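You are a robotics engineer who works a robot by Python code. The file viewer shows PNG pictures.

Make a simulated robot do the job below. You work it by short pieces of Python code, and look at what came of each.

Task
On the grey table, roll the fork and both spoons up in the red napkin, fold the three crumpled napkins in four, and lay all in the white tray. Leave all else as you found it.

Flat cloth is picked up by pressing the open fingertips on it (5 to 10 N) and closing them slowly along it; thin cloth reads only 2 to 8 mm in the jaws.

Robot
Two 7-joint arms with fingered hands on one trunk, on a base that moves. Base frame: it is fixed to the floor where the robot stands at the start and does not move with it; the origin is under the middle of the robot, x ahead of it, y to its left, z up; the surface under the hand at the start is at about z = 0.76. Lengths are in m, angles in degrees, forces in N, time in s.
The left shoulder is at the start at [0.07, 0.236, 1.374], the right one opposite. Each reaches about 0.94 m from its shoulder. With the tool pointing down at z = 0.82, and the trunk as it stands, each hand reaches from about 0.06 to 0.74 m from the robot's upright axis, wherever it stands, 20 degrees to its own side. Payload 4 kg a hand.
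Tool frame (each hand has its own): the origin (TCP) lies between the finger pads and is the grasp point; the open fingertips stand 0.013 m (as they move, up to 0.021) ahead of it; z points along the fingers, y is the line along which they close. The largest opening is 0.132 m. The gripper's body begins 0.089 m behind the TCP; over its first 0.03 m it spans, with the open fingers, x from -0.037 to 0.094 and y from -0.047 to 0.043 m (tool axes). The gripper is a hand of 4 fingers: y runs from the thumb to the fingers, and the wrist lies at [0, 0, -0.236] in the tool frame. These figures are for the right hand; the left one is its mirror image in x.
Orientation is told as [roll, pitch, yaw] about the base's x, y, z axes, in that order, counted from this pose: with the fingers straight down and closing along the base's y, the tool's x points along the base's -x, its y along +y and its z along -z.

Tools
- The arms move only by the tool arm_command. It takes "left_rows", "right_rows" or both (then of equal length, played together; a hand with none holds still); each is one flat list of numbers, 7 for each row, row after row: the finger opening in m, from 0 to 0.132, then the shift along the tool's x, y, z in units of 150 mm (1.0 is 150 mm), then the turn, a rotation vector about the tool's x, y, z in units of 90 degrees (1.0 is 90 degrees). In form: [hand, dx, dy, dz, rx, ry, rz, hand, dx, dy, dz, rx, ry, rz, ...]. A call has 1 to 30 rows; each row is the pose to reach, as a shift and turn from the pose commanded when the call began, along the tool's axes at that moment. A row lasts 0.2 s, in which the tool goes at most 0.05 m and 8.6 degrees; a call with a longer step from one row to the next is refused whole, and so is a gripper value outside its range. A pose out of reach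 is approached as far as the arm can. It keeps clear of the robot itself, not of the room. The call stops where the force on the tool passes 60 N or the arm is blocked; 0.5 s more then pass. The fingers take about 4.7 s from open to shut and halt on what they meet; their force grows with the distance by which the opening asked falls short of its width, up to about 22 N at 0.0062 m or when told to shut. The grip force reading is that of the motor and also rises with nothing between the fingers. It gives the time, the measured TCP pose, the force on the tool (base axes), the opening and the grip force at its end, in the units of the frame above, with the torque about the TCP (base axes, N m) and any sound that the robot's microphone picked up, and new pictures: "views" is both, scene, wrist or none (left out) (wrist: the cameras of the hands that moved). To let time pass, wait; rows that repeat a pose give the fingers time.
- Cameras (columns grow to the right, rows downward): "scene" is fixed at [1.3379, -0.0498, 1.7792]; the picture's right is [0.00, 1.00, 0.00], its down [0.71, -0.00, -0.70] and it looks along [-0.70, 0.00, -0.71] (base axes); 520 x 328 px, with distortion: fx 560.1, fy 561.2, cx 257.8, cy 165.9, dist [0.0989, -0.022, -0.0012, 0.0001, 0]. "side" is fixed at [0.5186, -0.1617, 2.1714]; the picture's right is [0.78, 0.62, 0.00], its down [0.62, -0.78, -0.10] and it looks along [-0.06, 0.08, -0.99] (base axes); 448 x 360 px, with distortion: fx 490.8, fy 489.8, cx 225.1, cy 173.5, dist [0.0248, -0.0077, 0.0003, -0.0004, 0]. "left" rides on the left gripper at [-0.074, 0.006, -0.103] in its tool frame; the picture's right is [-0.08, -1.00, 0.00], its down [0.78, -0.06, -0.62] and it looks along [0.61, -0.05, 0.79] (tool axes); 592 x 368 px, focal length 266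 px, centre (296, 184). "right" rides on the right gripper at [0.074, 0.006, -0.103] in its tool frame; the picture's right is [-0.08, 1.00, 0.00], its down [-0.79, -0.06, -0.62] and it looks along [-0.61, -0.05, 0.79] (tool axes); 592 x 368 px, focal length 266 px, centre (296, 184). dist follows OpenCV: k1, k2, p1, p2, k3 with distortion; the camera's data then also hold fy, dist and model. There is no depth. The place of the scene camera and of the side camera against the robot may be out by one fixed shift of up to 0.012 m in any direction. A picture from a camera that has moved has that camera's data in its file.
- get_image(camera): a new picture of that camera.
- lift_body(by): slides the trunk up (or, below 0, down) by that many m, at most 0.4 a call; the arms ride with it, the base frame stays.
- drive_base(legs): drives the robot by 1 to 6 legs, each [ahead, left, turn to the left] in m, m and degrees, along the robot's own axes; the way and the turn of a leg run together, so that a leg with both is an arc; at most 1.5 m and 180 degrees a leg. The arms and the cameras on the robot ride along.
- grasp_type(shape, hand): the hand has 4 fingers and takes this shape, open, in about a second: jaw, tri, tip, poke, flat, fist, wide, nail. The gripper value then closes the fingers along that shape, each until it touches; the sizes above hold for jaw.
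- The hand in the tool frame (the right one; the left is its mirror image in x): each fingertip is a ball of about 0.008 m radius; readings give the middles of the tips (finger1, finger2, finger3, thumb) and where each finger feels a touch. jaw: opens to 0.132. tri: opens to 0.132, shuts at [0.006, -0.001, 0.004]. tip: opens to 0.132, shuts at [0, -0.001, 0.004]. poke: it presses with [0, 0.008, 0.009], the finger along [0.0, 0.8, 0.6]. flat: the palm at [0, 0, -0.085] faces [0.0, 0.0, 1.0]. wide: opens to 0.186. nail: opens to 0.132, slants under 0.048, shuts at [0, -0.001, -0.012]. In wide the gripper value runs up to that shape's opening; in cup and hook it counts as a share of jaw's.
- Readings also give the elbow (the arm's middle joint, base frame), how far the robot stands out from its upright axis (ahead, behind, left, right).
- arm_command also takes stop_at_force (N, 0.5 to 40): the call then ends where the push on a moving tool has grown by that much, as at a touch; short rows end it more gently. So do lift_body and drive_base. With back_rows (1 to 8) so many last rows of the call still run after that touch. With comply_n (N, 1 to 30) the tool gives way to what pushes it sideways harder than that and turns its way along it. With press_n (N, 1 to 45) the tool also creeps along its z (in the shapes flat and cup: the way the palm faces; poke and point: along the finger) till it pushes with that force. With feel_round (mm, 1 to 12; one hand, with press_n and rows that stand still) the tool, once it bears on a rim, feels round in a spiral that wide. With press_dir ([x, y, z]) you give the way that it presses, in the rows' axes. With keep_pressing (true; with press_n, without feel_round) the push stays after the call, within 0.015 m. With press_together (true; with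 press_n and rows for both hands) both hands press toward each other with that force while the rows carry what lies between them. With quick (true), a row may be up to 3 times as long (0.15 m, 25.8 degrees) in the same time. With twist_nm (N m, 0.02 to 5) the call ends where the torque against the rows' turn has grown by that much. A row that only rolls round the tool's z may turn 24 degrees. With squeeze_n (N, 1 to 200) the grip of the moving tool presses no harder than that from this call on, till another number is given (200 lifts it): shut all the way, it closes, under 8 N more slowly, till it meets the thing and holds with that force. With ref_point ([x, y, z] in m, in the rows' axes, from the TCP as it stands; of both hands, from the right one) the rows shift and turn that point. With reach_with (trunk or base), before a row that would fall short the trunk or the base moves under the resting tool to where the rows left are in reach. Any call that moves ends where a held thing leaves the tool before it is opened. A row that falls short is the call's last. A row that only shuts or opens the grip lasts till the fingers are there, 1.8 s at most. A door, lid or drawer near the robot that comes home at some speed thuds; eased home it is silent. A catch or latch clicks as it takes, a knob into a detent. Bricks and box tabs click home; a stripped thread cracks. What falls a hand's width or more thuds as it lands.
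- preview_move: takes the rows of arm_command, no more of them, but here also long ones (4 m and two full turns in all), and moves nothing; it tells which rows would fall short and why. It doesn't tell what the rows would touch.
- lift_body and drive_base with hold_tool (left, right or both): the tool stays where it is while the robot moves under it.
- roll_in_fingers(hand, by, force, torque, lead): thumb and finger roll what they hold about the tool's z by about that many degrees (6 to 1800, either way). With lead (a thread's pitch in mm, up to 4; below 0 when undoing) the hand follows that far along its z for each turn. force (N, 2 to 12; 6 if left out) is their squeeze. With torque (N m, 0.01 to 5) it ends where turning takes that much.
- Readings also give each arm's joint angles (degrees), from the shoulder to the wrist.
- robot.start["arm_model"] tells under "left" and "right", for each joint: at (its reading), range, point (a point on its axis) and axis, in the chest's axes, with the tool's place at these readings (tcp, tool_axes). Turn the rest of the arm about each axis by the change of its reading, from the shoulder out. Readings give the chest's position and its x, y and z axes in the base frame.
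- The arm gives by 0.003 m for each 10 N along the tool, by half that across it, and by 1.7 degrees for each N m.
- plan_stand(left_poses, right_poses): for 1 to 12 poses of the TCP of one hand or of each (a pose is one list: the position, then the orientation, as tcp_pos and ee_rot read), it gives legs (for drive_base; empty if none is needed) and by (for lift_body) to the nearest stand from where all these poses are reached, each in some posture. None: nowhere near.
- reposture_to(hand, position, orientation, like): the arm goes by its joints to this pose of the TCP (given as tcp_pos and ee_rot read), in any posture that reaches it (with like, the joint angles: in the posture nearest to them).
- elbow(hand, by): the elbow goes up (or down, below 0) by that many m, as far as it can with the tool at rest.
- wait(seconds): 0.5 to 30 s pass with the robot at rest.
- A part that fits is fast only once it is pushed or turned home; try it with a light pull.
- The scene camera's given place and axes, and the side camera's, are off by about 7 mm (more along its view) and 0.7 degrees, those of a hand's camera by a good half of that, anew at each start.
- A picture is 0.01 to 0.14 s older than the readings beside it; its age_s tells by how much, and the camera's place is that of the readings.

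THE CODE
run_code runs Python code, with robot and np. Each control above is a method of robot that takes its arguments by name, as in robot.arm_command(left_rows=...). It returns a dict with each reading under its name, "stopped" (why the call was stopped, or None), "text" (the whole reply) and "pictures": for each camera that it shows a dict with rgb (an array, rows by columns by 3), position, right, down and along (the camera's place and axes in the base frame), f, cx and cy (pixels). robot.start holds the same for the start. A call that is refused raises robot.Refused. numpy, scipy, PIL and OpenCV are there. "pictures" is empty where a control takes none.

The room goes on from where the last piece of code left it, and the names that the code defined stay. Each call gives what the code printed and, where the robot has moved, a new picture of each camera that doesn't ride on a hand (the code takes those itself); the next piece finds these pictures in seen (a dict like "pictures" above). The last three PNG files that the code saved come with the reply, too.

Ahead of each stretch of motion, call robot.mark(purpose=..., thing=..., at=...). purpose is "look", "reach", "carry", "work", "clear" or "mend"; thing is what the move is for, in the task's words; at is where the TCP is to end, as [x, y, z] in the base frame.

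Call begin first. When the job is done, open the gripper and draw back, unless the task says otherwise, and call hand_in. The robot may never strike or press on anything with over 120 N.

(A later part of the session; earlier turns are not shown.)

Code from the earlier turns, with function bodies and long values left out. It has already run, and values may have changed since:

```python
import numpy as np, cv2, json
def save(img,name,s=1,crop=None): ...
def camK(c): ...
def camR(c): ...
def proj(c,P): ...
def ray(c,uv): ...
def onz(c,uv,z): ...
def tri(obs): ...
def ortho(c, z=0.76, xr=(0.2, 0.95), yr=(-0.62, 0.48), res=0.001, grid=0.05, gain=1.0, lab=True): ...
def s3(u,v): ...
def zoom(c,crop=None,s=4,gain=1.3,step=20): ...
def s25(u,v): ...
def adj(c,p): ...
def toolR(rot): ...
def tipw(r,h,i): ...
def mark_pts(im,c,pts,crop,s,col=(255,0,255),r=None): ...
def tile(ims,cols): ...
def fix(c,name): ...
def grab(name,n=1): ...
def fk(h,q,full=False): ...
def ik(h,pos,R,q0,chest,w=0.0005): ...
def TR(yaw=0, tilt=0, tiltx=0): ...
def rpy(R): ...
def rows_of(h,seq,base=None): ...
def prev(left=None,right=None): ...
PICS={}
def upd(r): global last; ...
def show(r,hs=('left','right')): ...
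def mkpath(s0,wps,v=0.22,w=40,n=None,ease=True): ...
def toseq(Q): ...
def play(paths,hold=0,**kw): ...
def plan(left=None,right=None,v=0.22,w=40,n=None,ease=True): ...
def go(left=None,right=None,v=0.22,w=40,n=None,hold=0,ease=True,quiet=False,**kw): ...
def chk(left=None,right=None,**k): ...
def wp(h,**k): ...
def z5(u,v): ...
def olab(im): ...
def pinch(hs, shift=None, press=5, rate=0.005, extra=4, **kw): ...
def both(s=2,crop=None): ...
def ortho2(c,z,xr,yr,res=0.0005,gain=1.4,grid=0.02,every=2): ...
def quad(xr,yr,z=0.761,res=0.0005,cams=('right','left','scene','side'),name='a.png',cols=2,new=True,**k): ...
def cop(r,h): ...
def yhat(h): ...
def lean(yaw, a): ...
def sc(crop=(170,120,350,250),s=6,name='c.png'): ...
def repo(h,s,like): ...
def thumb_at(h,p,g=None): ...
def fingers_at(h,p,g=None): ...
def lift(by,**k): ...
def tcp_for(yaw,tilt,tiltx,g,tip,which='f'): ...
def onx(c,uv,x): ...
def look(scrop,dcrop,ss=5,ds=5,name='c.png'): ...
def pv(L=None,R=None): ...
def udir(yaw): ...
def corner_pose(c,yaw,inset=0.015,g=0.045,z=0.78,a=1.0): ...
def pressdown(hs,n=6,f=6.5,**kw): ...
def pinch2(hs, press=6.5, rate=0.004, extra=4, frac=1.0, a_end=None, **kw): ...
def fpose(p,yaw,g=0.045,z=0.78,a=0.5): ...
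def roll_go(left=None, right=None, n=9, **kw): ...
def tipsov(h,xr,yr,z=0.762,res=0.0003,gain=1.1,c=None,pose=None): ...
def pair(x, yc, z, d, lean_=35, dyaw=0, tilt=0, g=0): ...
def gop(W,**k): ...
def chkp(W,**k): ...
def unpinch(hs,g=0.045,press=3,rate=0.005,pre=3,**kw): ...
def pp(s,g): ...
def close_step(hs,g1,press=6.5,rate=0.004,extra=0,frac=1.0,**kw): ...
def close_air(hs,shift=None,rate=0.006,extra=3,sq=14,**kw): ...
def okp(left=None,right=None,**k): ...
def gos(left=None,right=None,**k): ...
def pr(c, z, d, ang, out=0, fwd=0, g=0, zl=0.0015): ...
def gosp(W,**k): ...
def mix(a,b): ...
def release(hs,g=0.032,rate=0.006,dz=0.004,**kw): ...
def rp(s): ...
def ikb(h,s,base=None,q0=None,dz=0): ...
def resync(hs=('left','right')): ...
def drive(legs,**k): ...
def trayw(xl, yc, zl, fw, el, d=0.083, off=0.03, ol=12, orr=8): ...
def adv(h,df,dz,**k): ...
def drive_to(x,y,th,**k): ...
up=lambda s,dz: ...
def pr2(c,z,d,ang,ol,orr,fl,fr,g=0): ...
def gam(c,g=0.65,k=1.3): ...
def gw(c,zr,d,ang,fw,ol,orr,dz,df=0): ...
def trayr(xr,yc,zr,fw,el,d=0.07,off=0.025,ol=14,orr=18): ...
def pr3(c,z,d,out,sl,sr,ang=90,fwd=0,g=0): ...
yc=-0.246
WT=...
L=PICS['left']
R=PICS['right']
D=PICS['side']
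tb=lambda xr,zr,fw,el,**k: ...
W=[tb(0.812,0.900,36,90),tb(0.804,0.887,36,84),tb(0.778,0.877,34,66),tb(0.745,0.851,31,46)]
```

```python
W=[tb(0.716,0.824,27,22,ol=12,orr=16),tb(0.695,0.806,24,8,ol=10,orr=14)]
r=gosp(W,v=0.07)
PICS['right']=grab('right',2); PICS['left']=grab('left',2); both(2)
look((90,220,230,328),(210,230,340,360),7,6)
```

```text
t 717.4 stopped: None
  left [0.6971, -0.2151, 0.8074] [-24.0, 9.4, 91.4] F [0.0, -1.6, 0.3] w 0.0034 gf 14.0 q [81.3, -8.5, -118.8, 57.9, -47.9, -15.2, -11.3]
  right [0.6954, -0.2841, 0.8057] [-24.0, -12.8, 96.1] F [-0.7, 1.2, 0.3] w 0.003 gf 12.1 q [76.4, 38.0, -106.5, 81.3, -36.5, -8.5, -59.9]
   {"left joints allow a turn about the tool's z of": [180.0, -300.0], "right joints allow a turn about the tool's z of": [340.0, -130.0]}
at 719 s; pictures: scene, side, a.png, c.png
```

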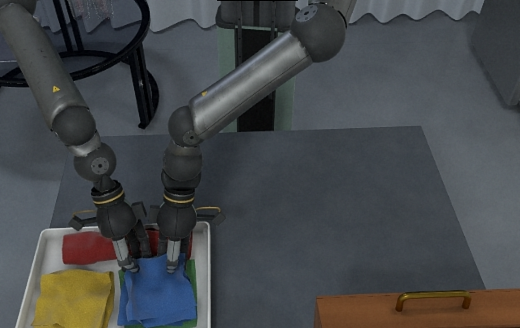

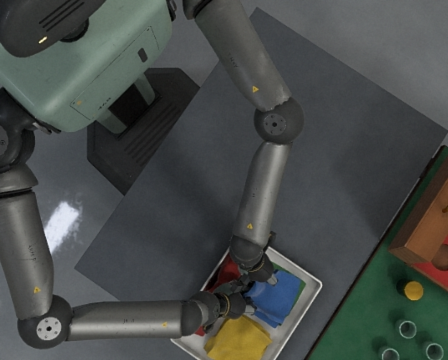

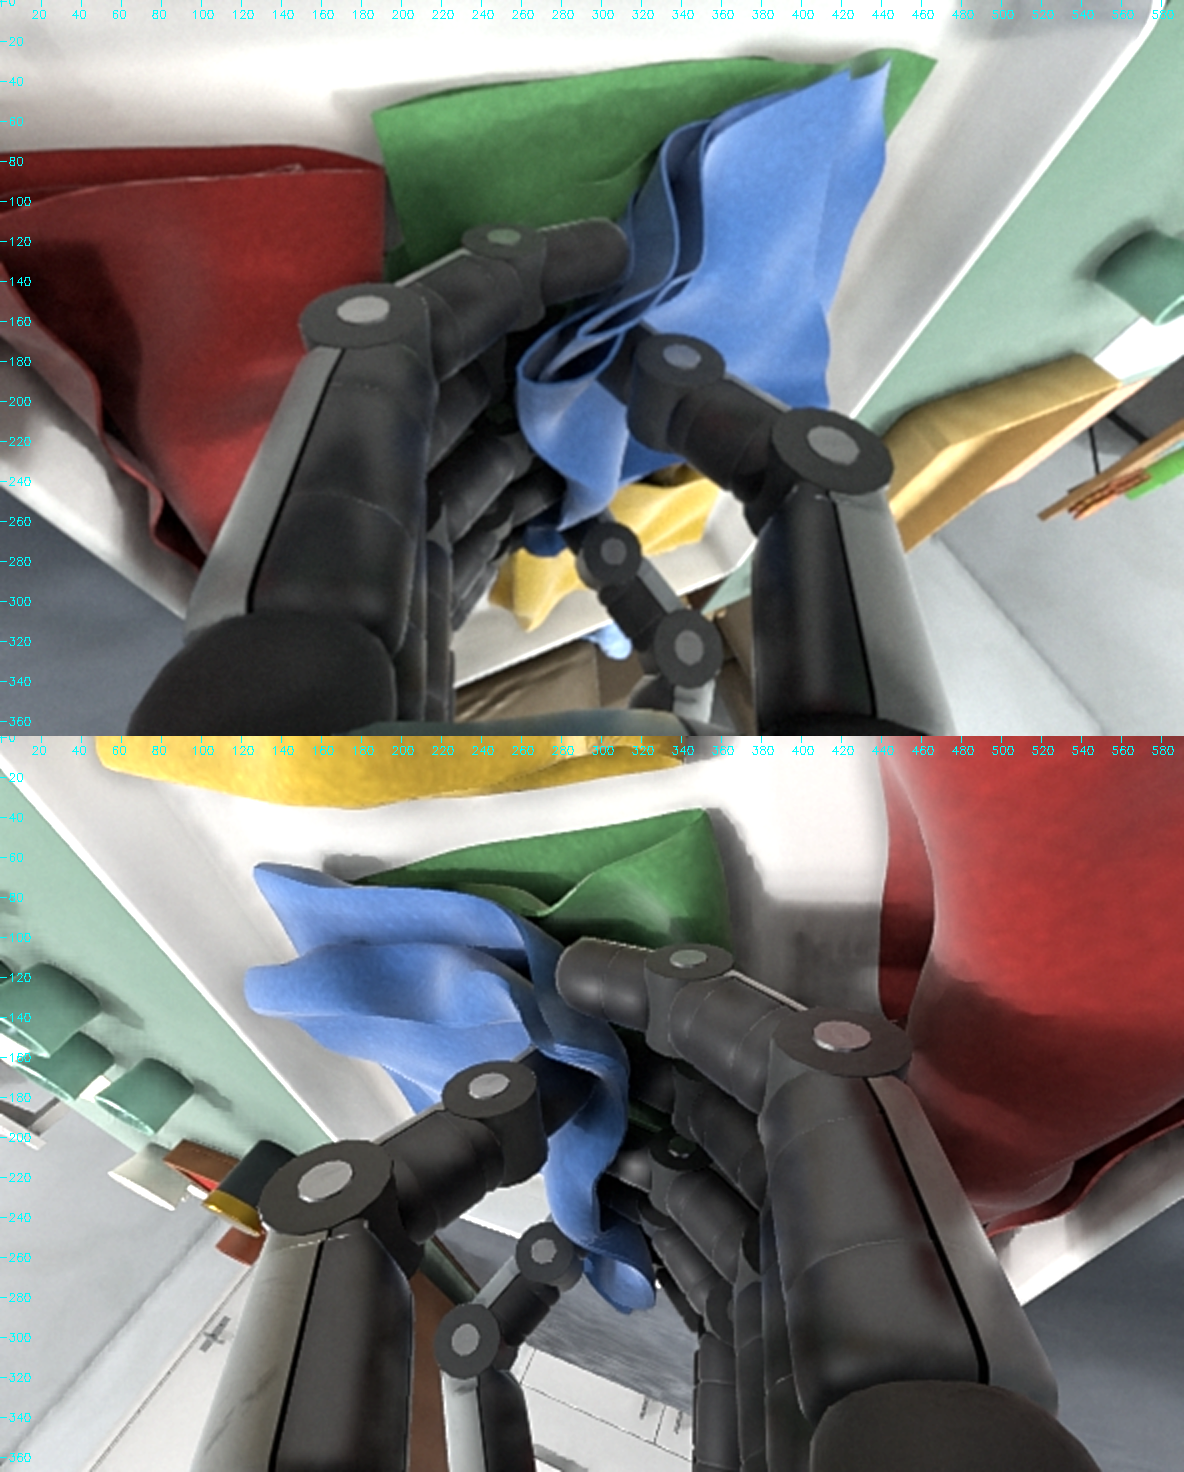

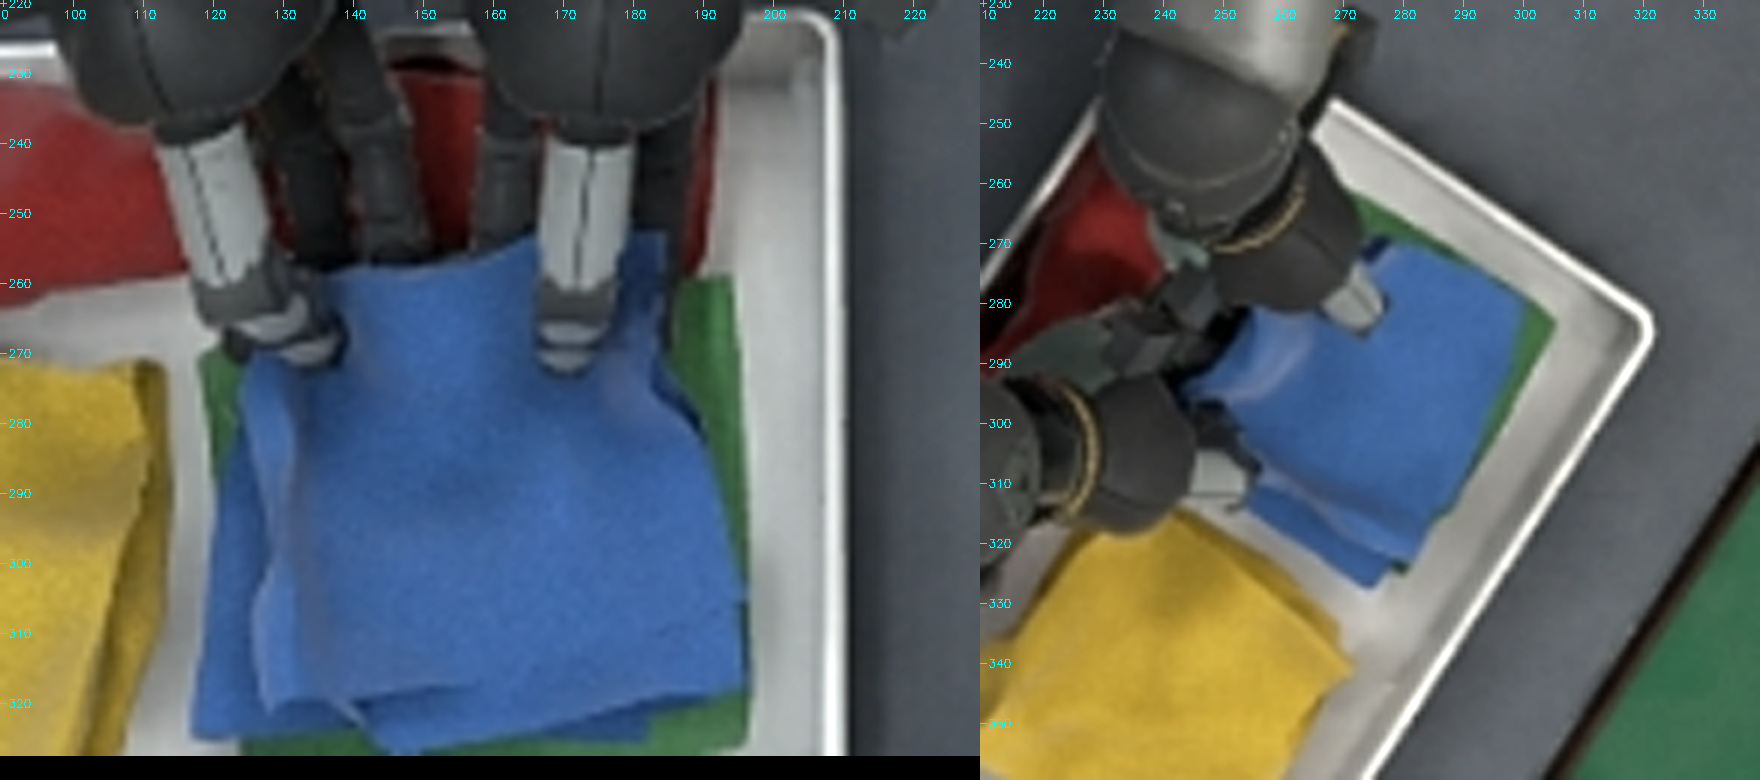

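```python
r=gos([adv('left',0.007,-0.009)],[adv('right',0.003,-0.006)],v=0.04)
robot.mark(purpose='clear',thing='blue napkin',at=[0.66,-0.25,0.85])
r=gos([adv('left',0.013,0.002,g=0.026,dtilt=7)],[adv('right',0.013,0.002,g=0.026,dtilt=8)],n=7)
PICS['right']=grab('right',2); PICS['left']=grab('left',2); both(2)
look((90,220,230,328),(210,230,340,360),7,6)
```

```text
t 721.3 stopped: None
  left [0.6903, -0.215, 0.7977] [-23.9, 8.8, 91.4] F [0.1, -1.8, 0.7] w 0.0034 gf 14.2 q [80.3, -9.1, -119.3, 57.6, -48.0, -16.0, -11.1]
  right [0.6916, -0.2844, 0.8001] [-24.0, -12.8, 96.2] F [-0.9, 1.4, 0.4] w 0.003 gf 11.9 q [75.8, 38.2, -106.7, 81.6, -35.8, -8.9, -60.2]
   {"left joints allow a turn about the tool's z of": [180.0, -300.0], "right joints allow a turn about the tool's z of": [340.0, -130.0]}
t 723.0 stopped: None
  left [0.6761, -0.2156, 0.7994] [-16.9, 9.2, 91.4] F [-0.1, -1.9, 0.6] w 0.0261 gf 0.2 q [80.5, -8.7, -117.0, 55.7, -50.5, -8.3, -13.4]
  right [0.6795, -0.2856, 0.8018] [-16.1, -13.8, 96.0] F [-0.3, 1.2, 0.2] w 0.0258 gf 0.0 q [77.8, 35.5, -106.5, 76.9, -43.9, -0.8, -59.3]
   {"left joints allow a turn about the tool's z of": [180.0, -290.0], "right joints allow a turn about the tool's z of": [350.0, -130.0]}
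at 723 s; pictures: scene, side, a.png, c.png
```

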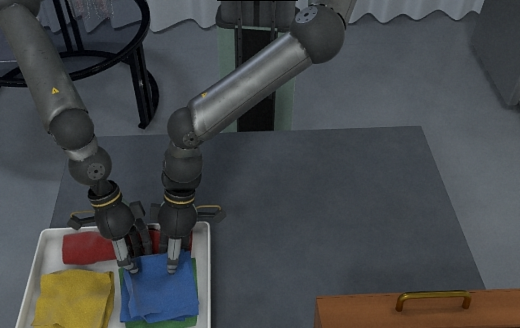

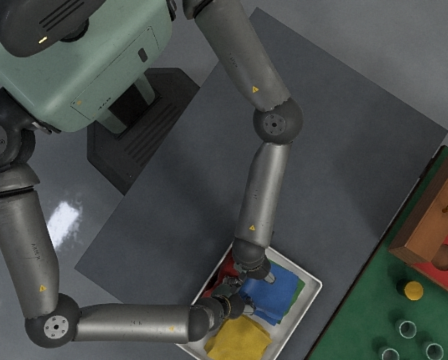

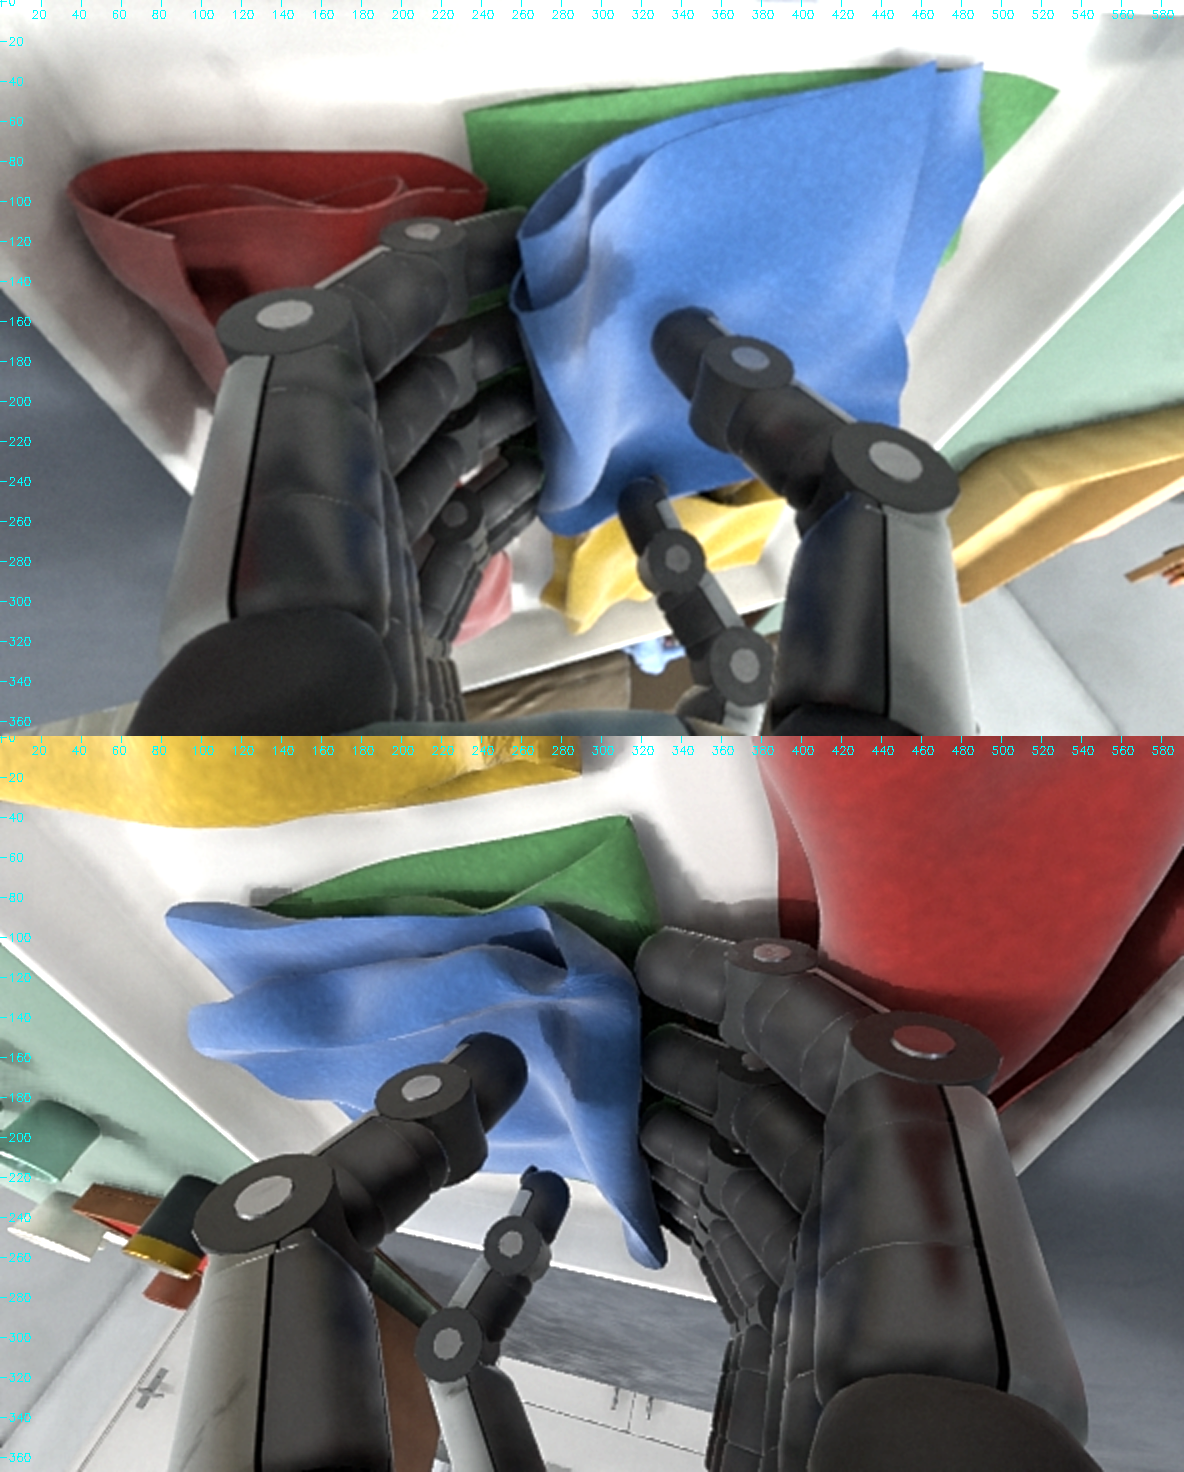

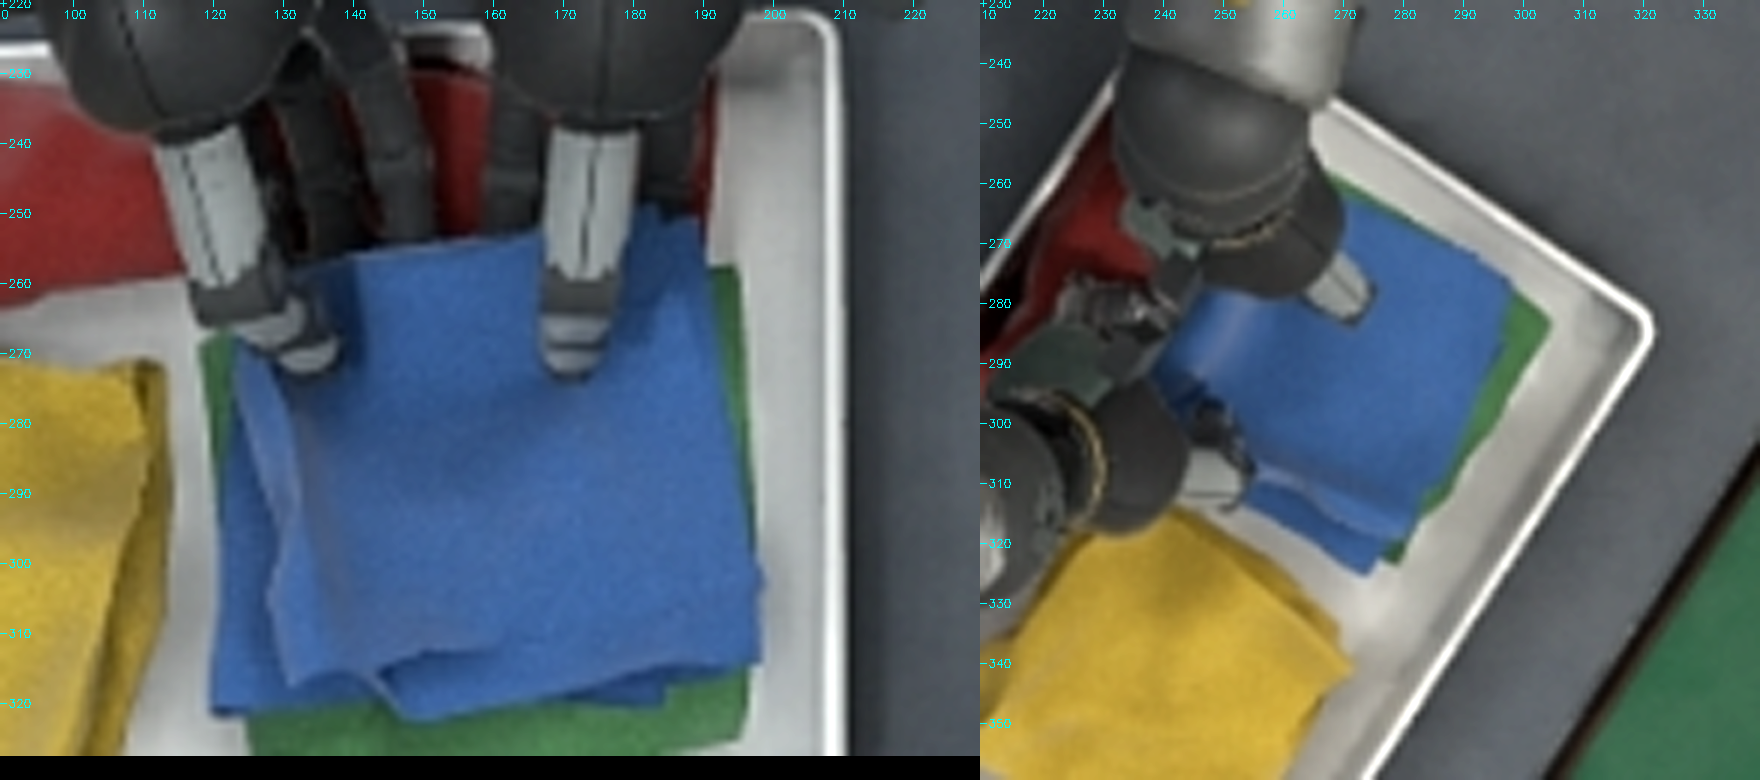

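```python
robot.mark(purpose='clear',thing='blue napkin',at=[0.63,-0.33,0.90])
r=gos([adv('left',0.014,0.006,dtilt=5),adv('left',0.028,0.032,dtilt=8,g=0.032),adv('left',0.01,0.095,dtilt=6,dy=0.07,g=0.046)],[adv('right',0.010,0.006,dtilt=5),adv('right',0.022,0.034,dtilt=7,g=0.032),adv('right',0.0,0.095,dtilt=4,dy=-0.07,g=0.046)],v=0.12)
PICS['right']=grab('right',2); PICS['left']=grab('left',2); both(2)
look((20,210,230,328),(160,220,340,360),5,4)
```

```text
t 725.3 stopped: None
  left [0.667, -0.1469, 0.8947] [-11.0, 8.7, 91.6] F [-0.1, -1.9, 0.5] w 0.0454 gf 0.1 q [92.0, 6.0, -110.8, 76.2, -59.7, -2.7, -10.2]
  right [0.679, -0.3555, 0.8975] [-11.9, -13.9, 96.7] F [-0.4, 1.0, 0.2] w 0.045 gf 0.1 q [88.3, 42.2, -104.9, 77.6, -57.3, 9.6, -63.6]
   {"left joints allow a turn about the tool's z of": [180.0, -200.0], "right joints allow a turn about the tool's z of": [250.0, -130.0]}
at 725 s; pictures: scene, side, a.png, c.png
```

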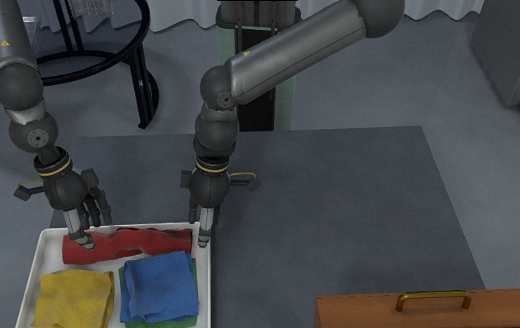

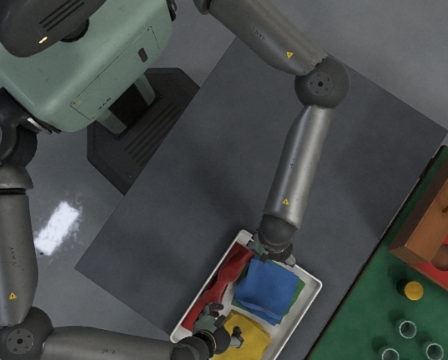

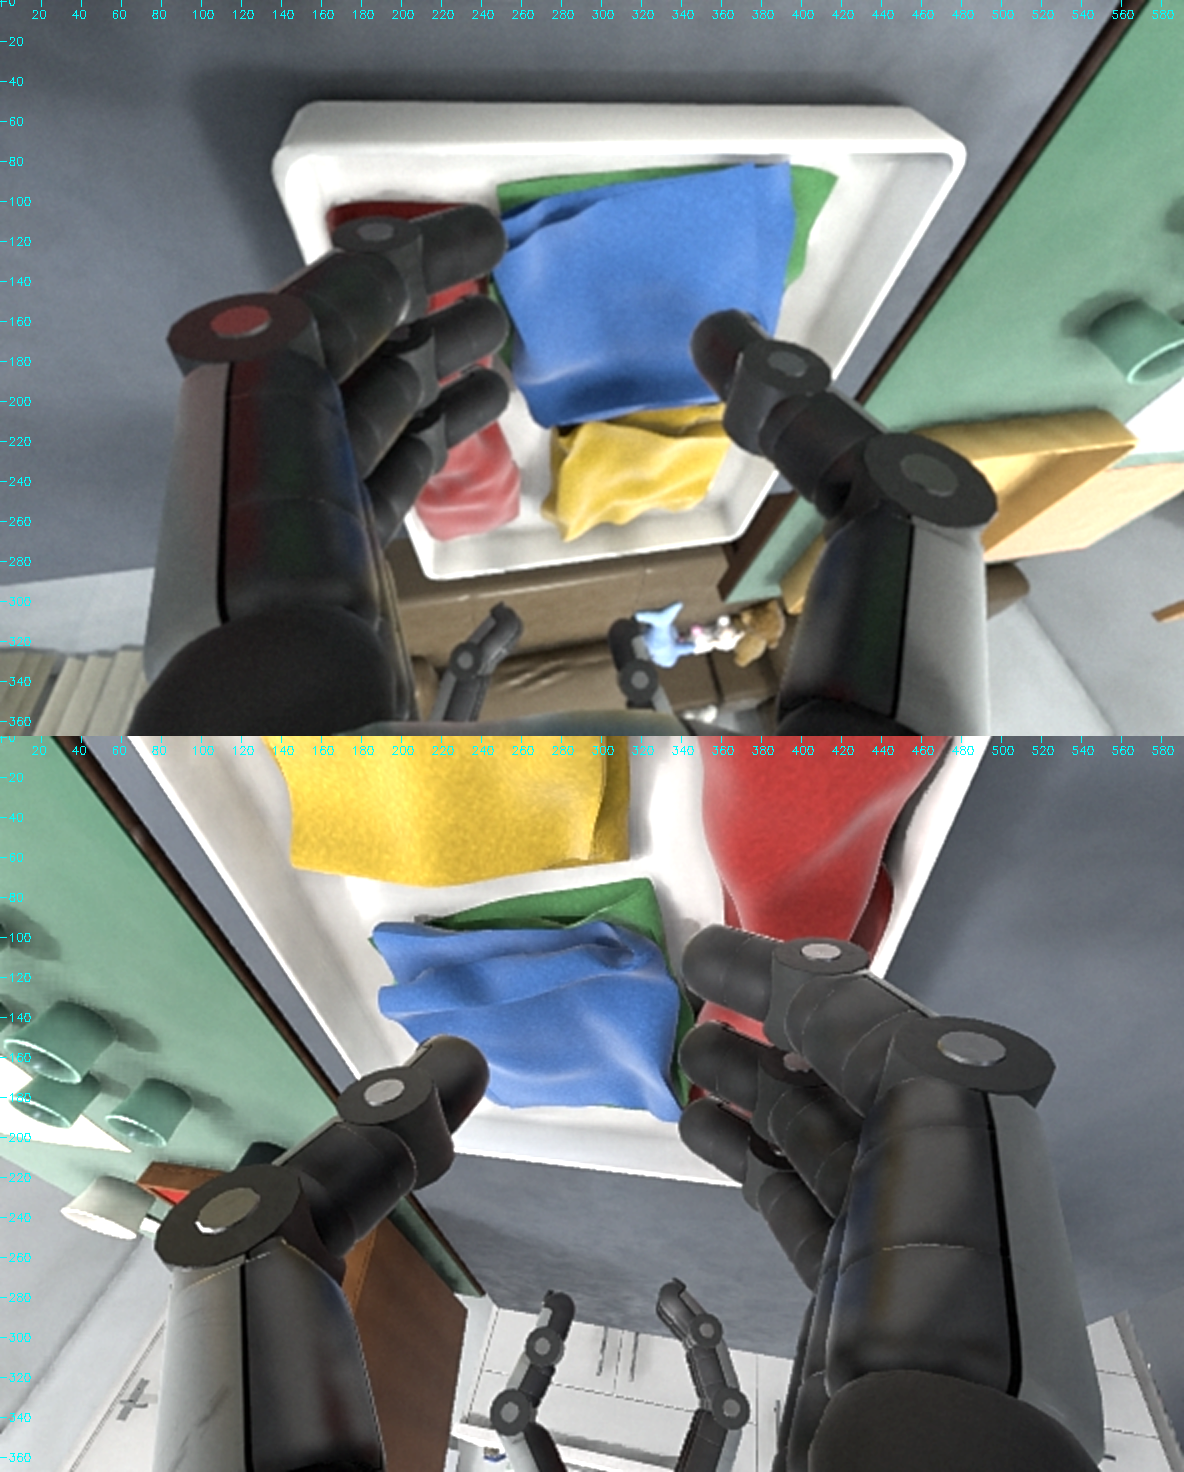

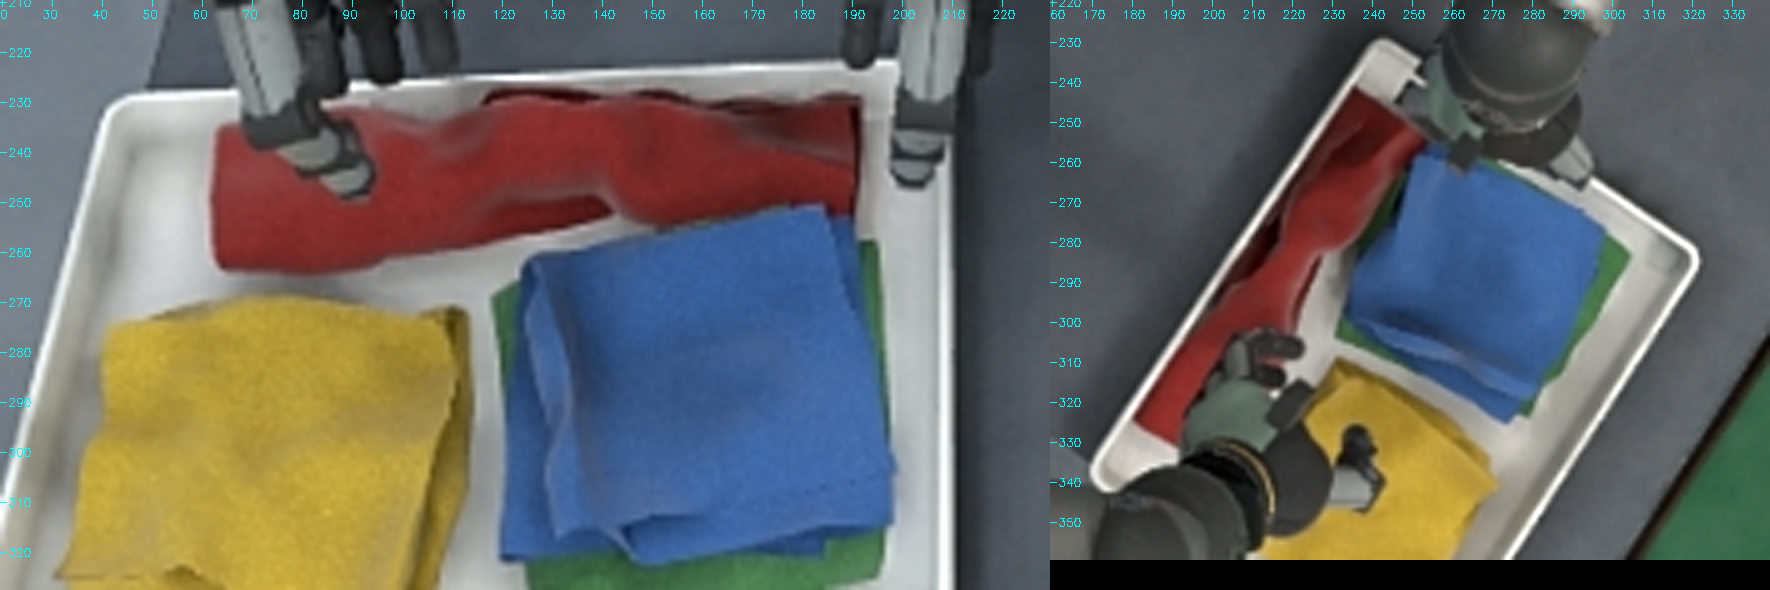

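```python
L=PICS['left']=grab('left',5);R=PICS['right']=grab('right',5);S=PICS['scene'];D=PICS['side']
save(np.vstack([zoom(L,(230,70,430,280),5,1.0,10)[:, :1000],zoom(R,(170,55,370,205),5,1.0,10)]),'a.png')
for nm,o in [('blue near right top',[(L,(268,213)),(S,(124,262))]),('blue near right top',[(L,(268,213)),(R,(325,120))]),('blue near left',[(R,(339,192)),(S,(184,251))]),('blue near left',[(R,(339,192)),(L,(247,124))]),('blue far right top',[(R,(189,130)),(S,(131,317))]),('blue far right top',[(R,(189,130)),(D,(279,318))]),('blue far right low',[(R,(187,95)),(S,(119,321))]),('blue far right low',[(R,(187,95)),(D,(275,325))]),('green nr',[(R,(324,71)),(S,(118,269))]),('yellow nr',[(L,(283,270)),(S,(41,275))]),('yellow nl',[(R,(313,62)),(S,(113,272))])]:
    p,e=tri(o); print(nm,p.round(3),np.round(e,4))
```

```text
blue near right top [ 0.674 -0.314  0.793] [0.0006 0.0006]
blue near right top [ 0.673 -0.308  0.798] [0. 0.]
blue near left [ 0.647 -0.194  0.789] [0.0025 0.0025]
blue near left [ 0.649 -0.194  0.786] [0.0005 0.0005]
blue far right top [ 0.804 -0.278  0.799] [0.0012 0.0012]
blue far right top [ 0.8   -0.278  0.8  ] [0.0035 0.0035]
blue far right low [ 0.803 -0.304  0.782] [0.0025 0.0025]
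blue far right low [ 0.806 -0.301  0.776] [0.002 0.002]
green nr [ 0.677 -0.331  0.767] [0.0027 0.0027]
yellow nr [ 0.707 -0.472  0.794] [0.0004 0.0004]
yellow nl [ 0.686 -0.34   0.77 ] [0.0029 0.0029]
at 725 s; pictures: a.png
```

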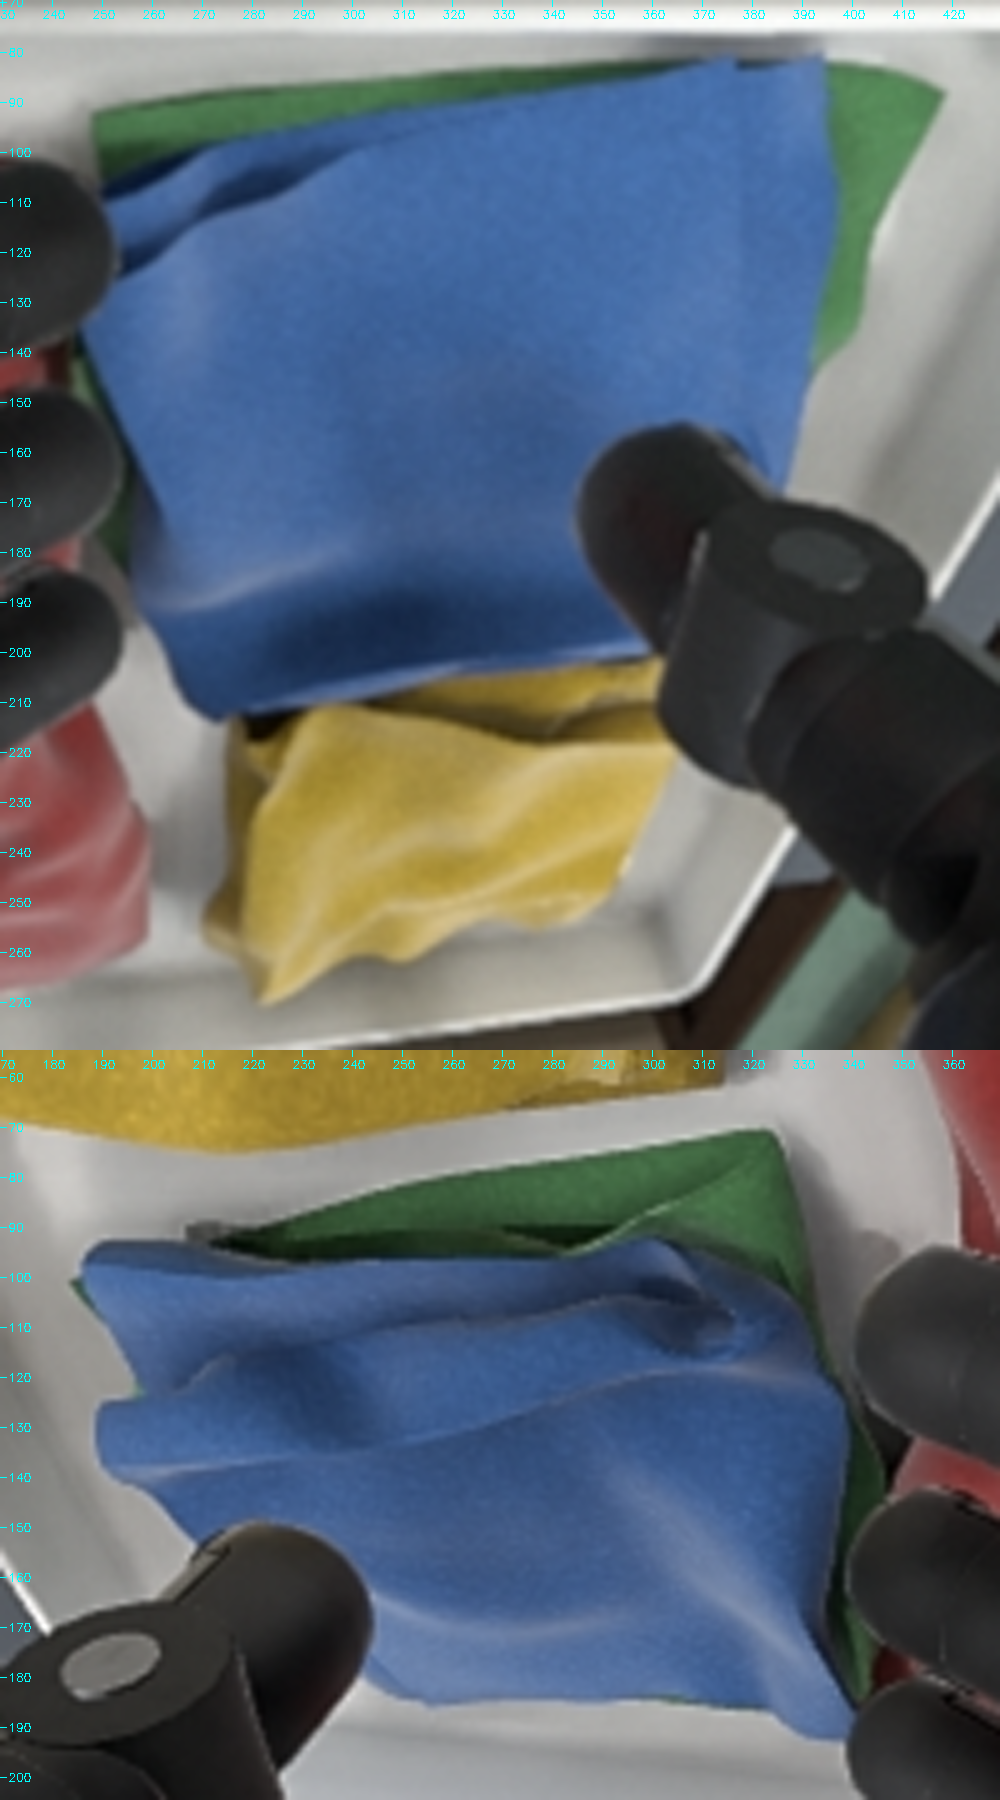

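```python
robot.mark(purpose='clear',thing='white tray',at=[0.46,-0.36,0.99])
r=gos([[0.58,-0.05,0.95,-270,-6,-8,0.07],[0.48,0.13,0.99,-272,0,-6,0.10]],[[0.58,-0.365,0.95,94,-6,12,0.07],[0.44,-0.38,0.99,90,0,8,0.10]],v=0.22)
look((15,205,235,328),(160,220,340,360),5,5)
PICS['right']=grab('right',2); PICS['left']=grab('left',2); both(1.5)
S0=robot.start['pictures']
save(np.vstack([np.hstack([S0['scene']['rgb'],PICS['scene']['rgb']]),np.pad(np.hstack([S0['side']['rgb'],PICS['side']['rgb']]),((0,0),(0,144),(0,0)))]),'b.png')
```

```text
t 727.9 stopped: None
  left [0.4796, 0.131, 0.9889] [-0.4, 6.3, 87.9] F [-0.4, -1.6, 0.5] w 0.1005 gf 0.1 q [111.3, 56.5, -113.8, 133.3, -71.6, 5.2, -10.7]
  right [0.4398, -0.3788, 0.9887] [-0.3, -8.4, 90.0] F [0.1, 0.9, 0.2] w 0.0995 gf 0.1 q [110.0, 67.6, -112.3, 126.6, -75.7, 8.6, -37.5]
   {"left joints allow a turn about the tool's z of": [160.0, -180.0], "right joints allow a turn about the tool's z of": [210.0, -130.0]}
at 728 s; pictures: scene, side, c.png, a.png, b.png
```

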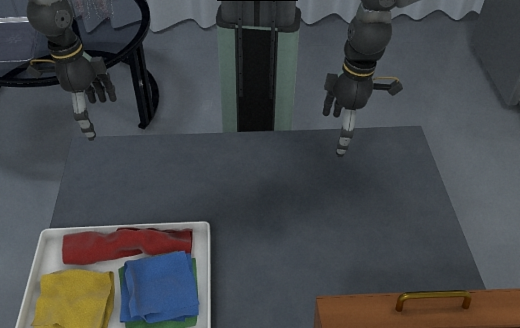

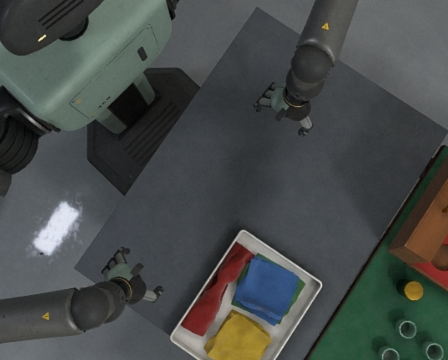

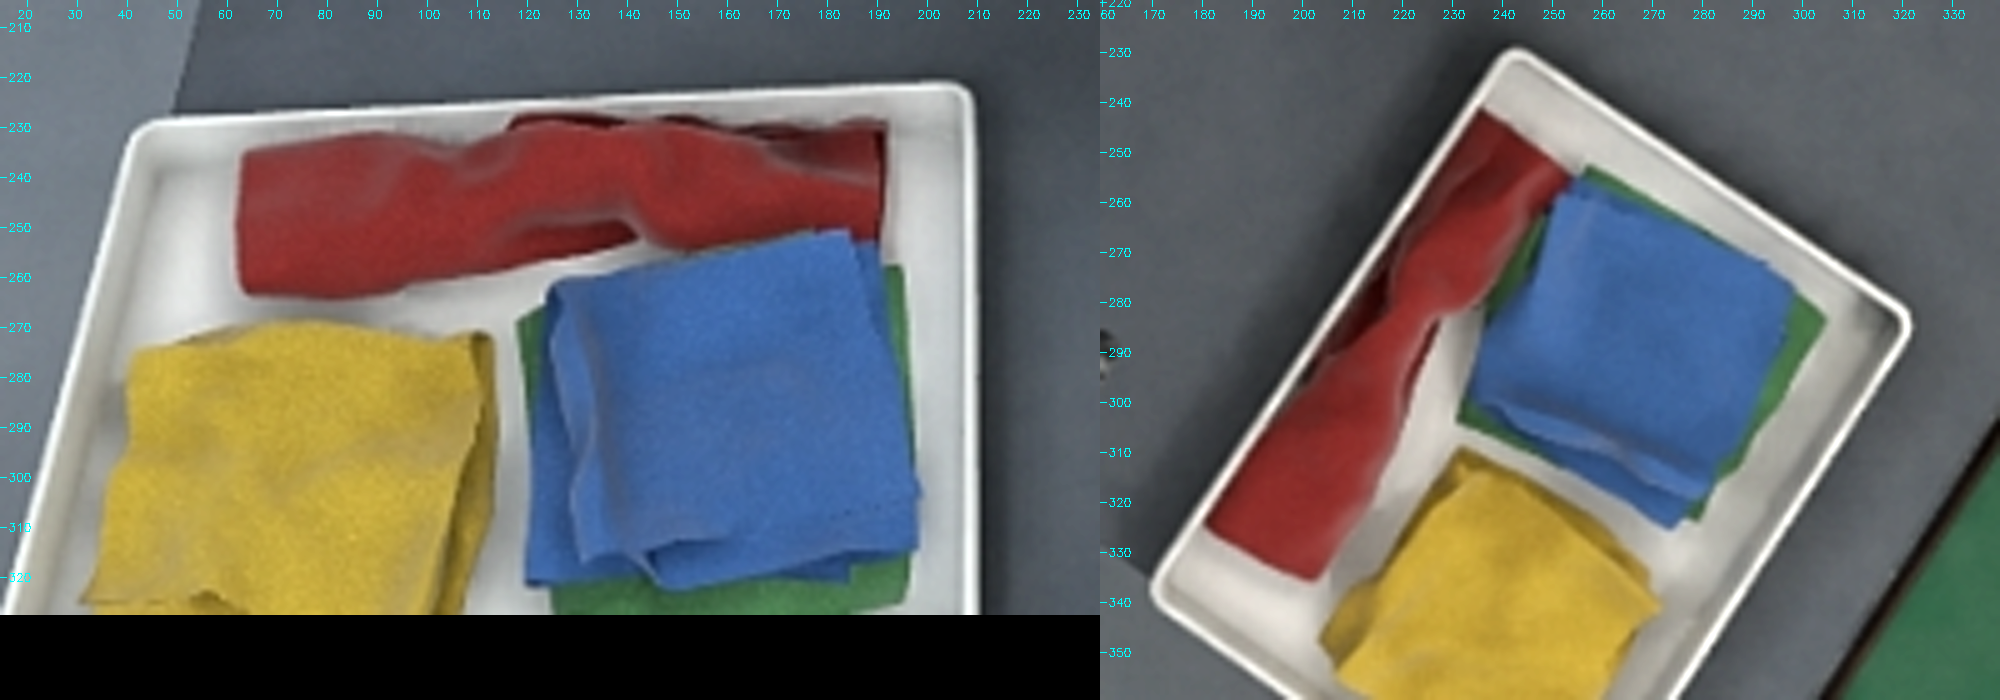

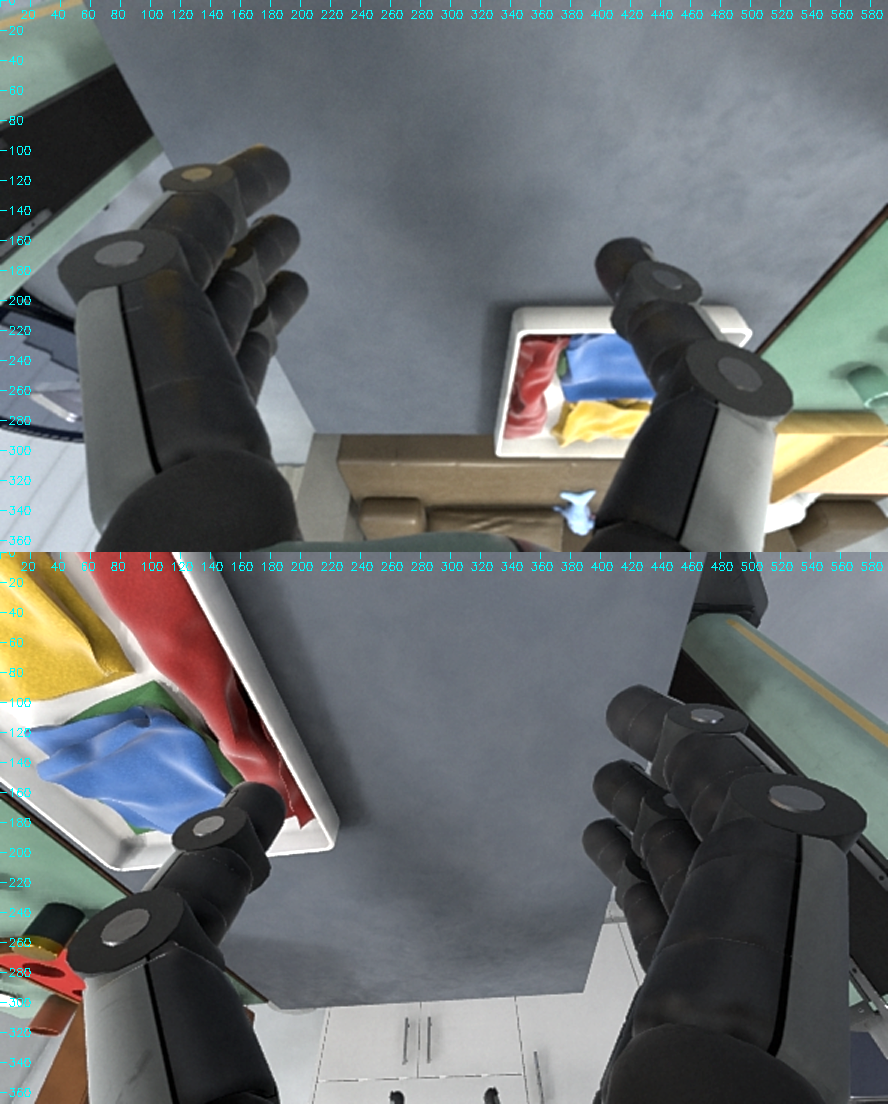

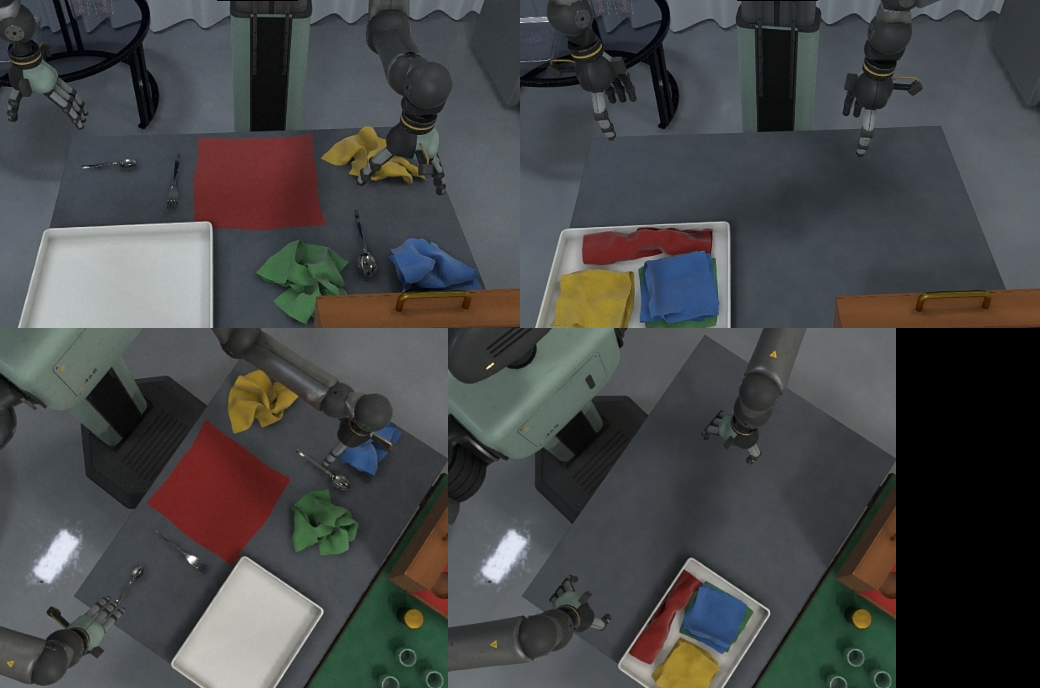

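Request:
hand_in()

```text
Handed in.
```

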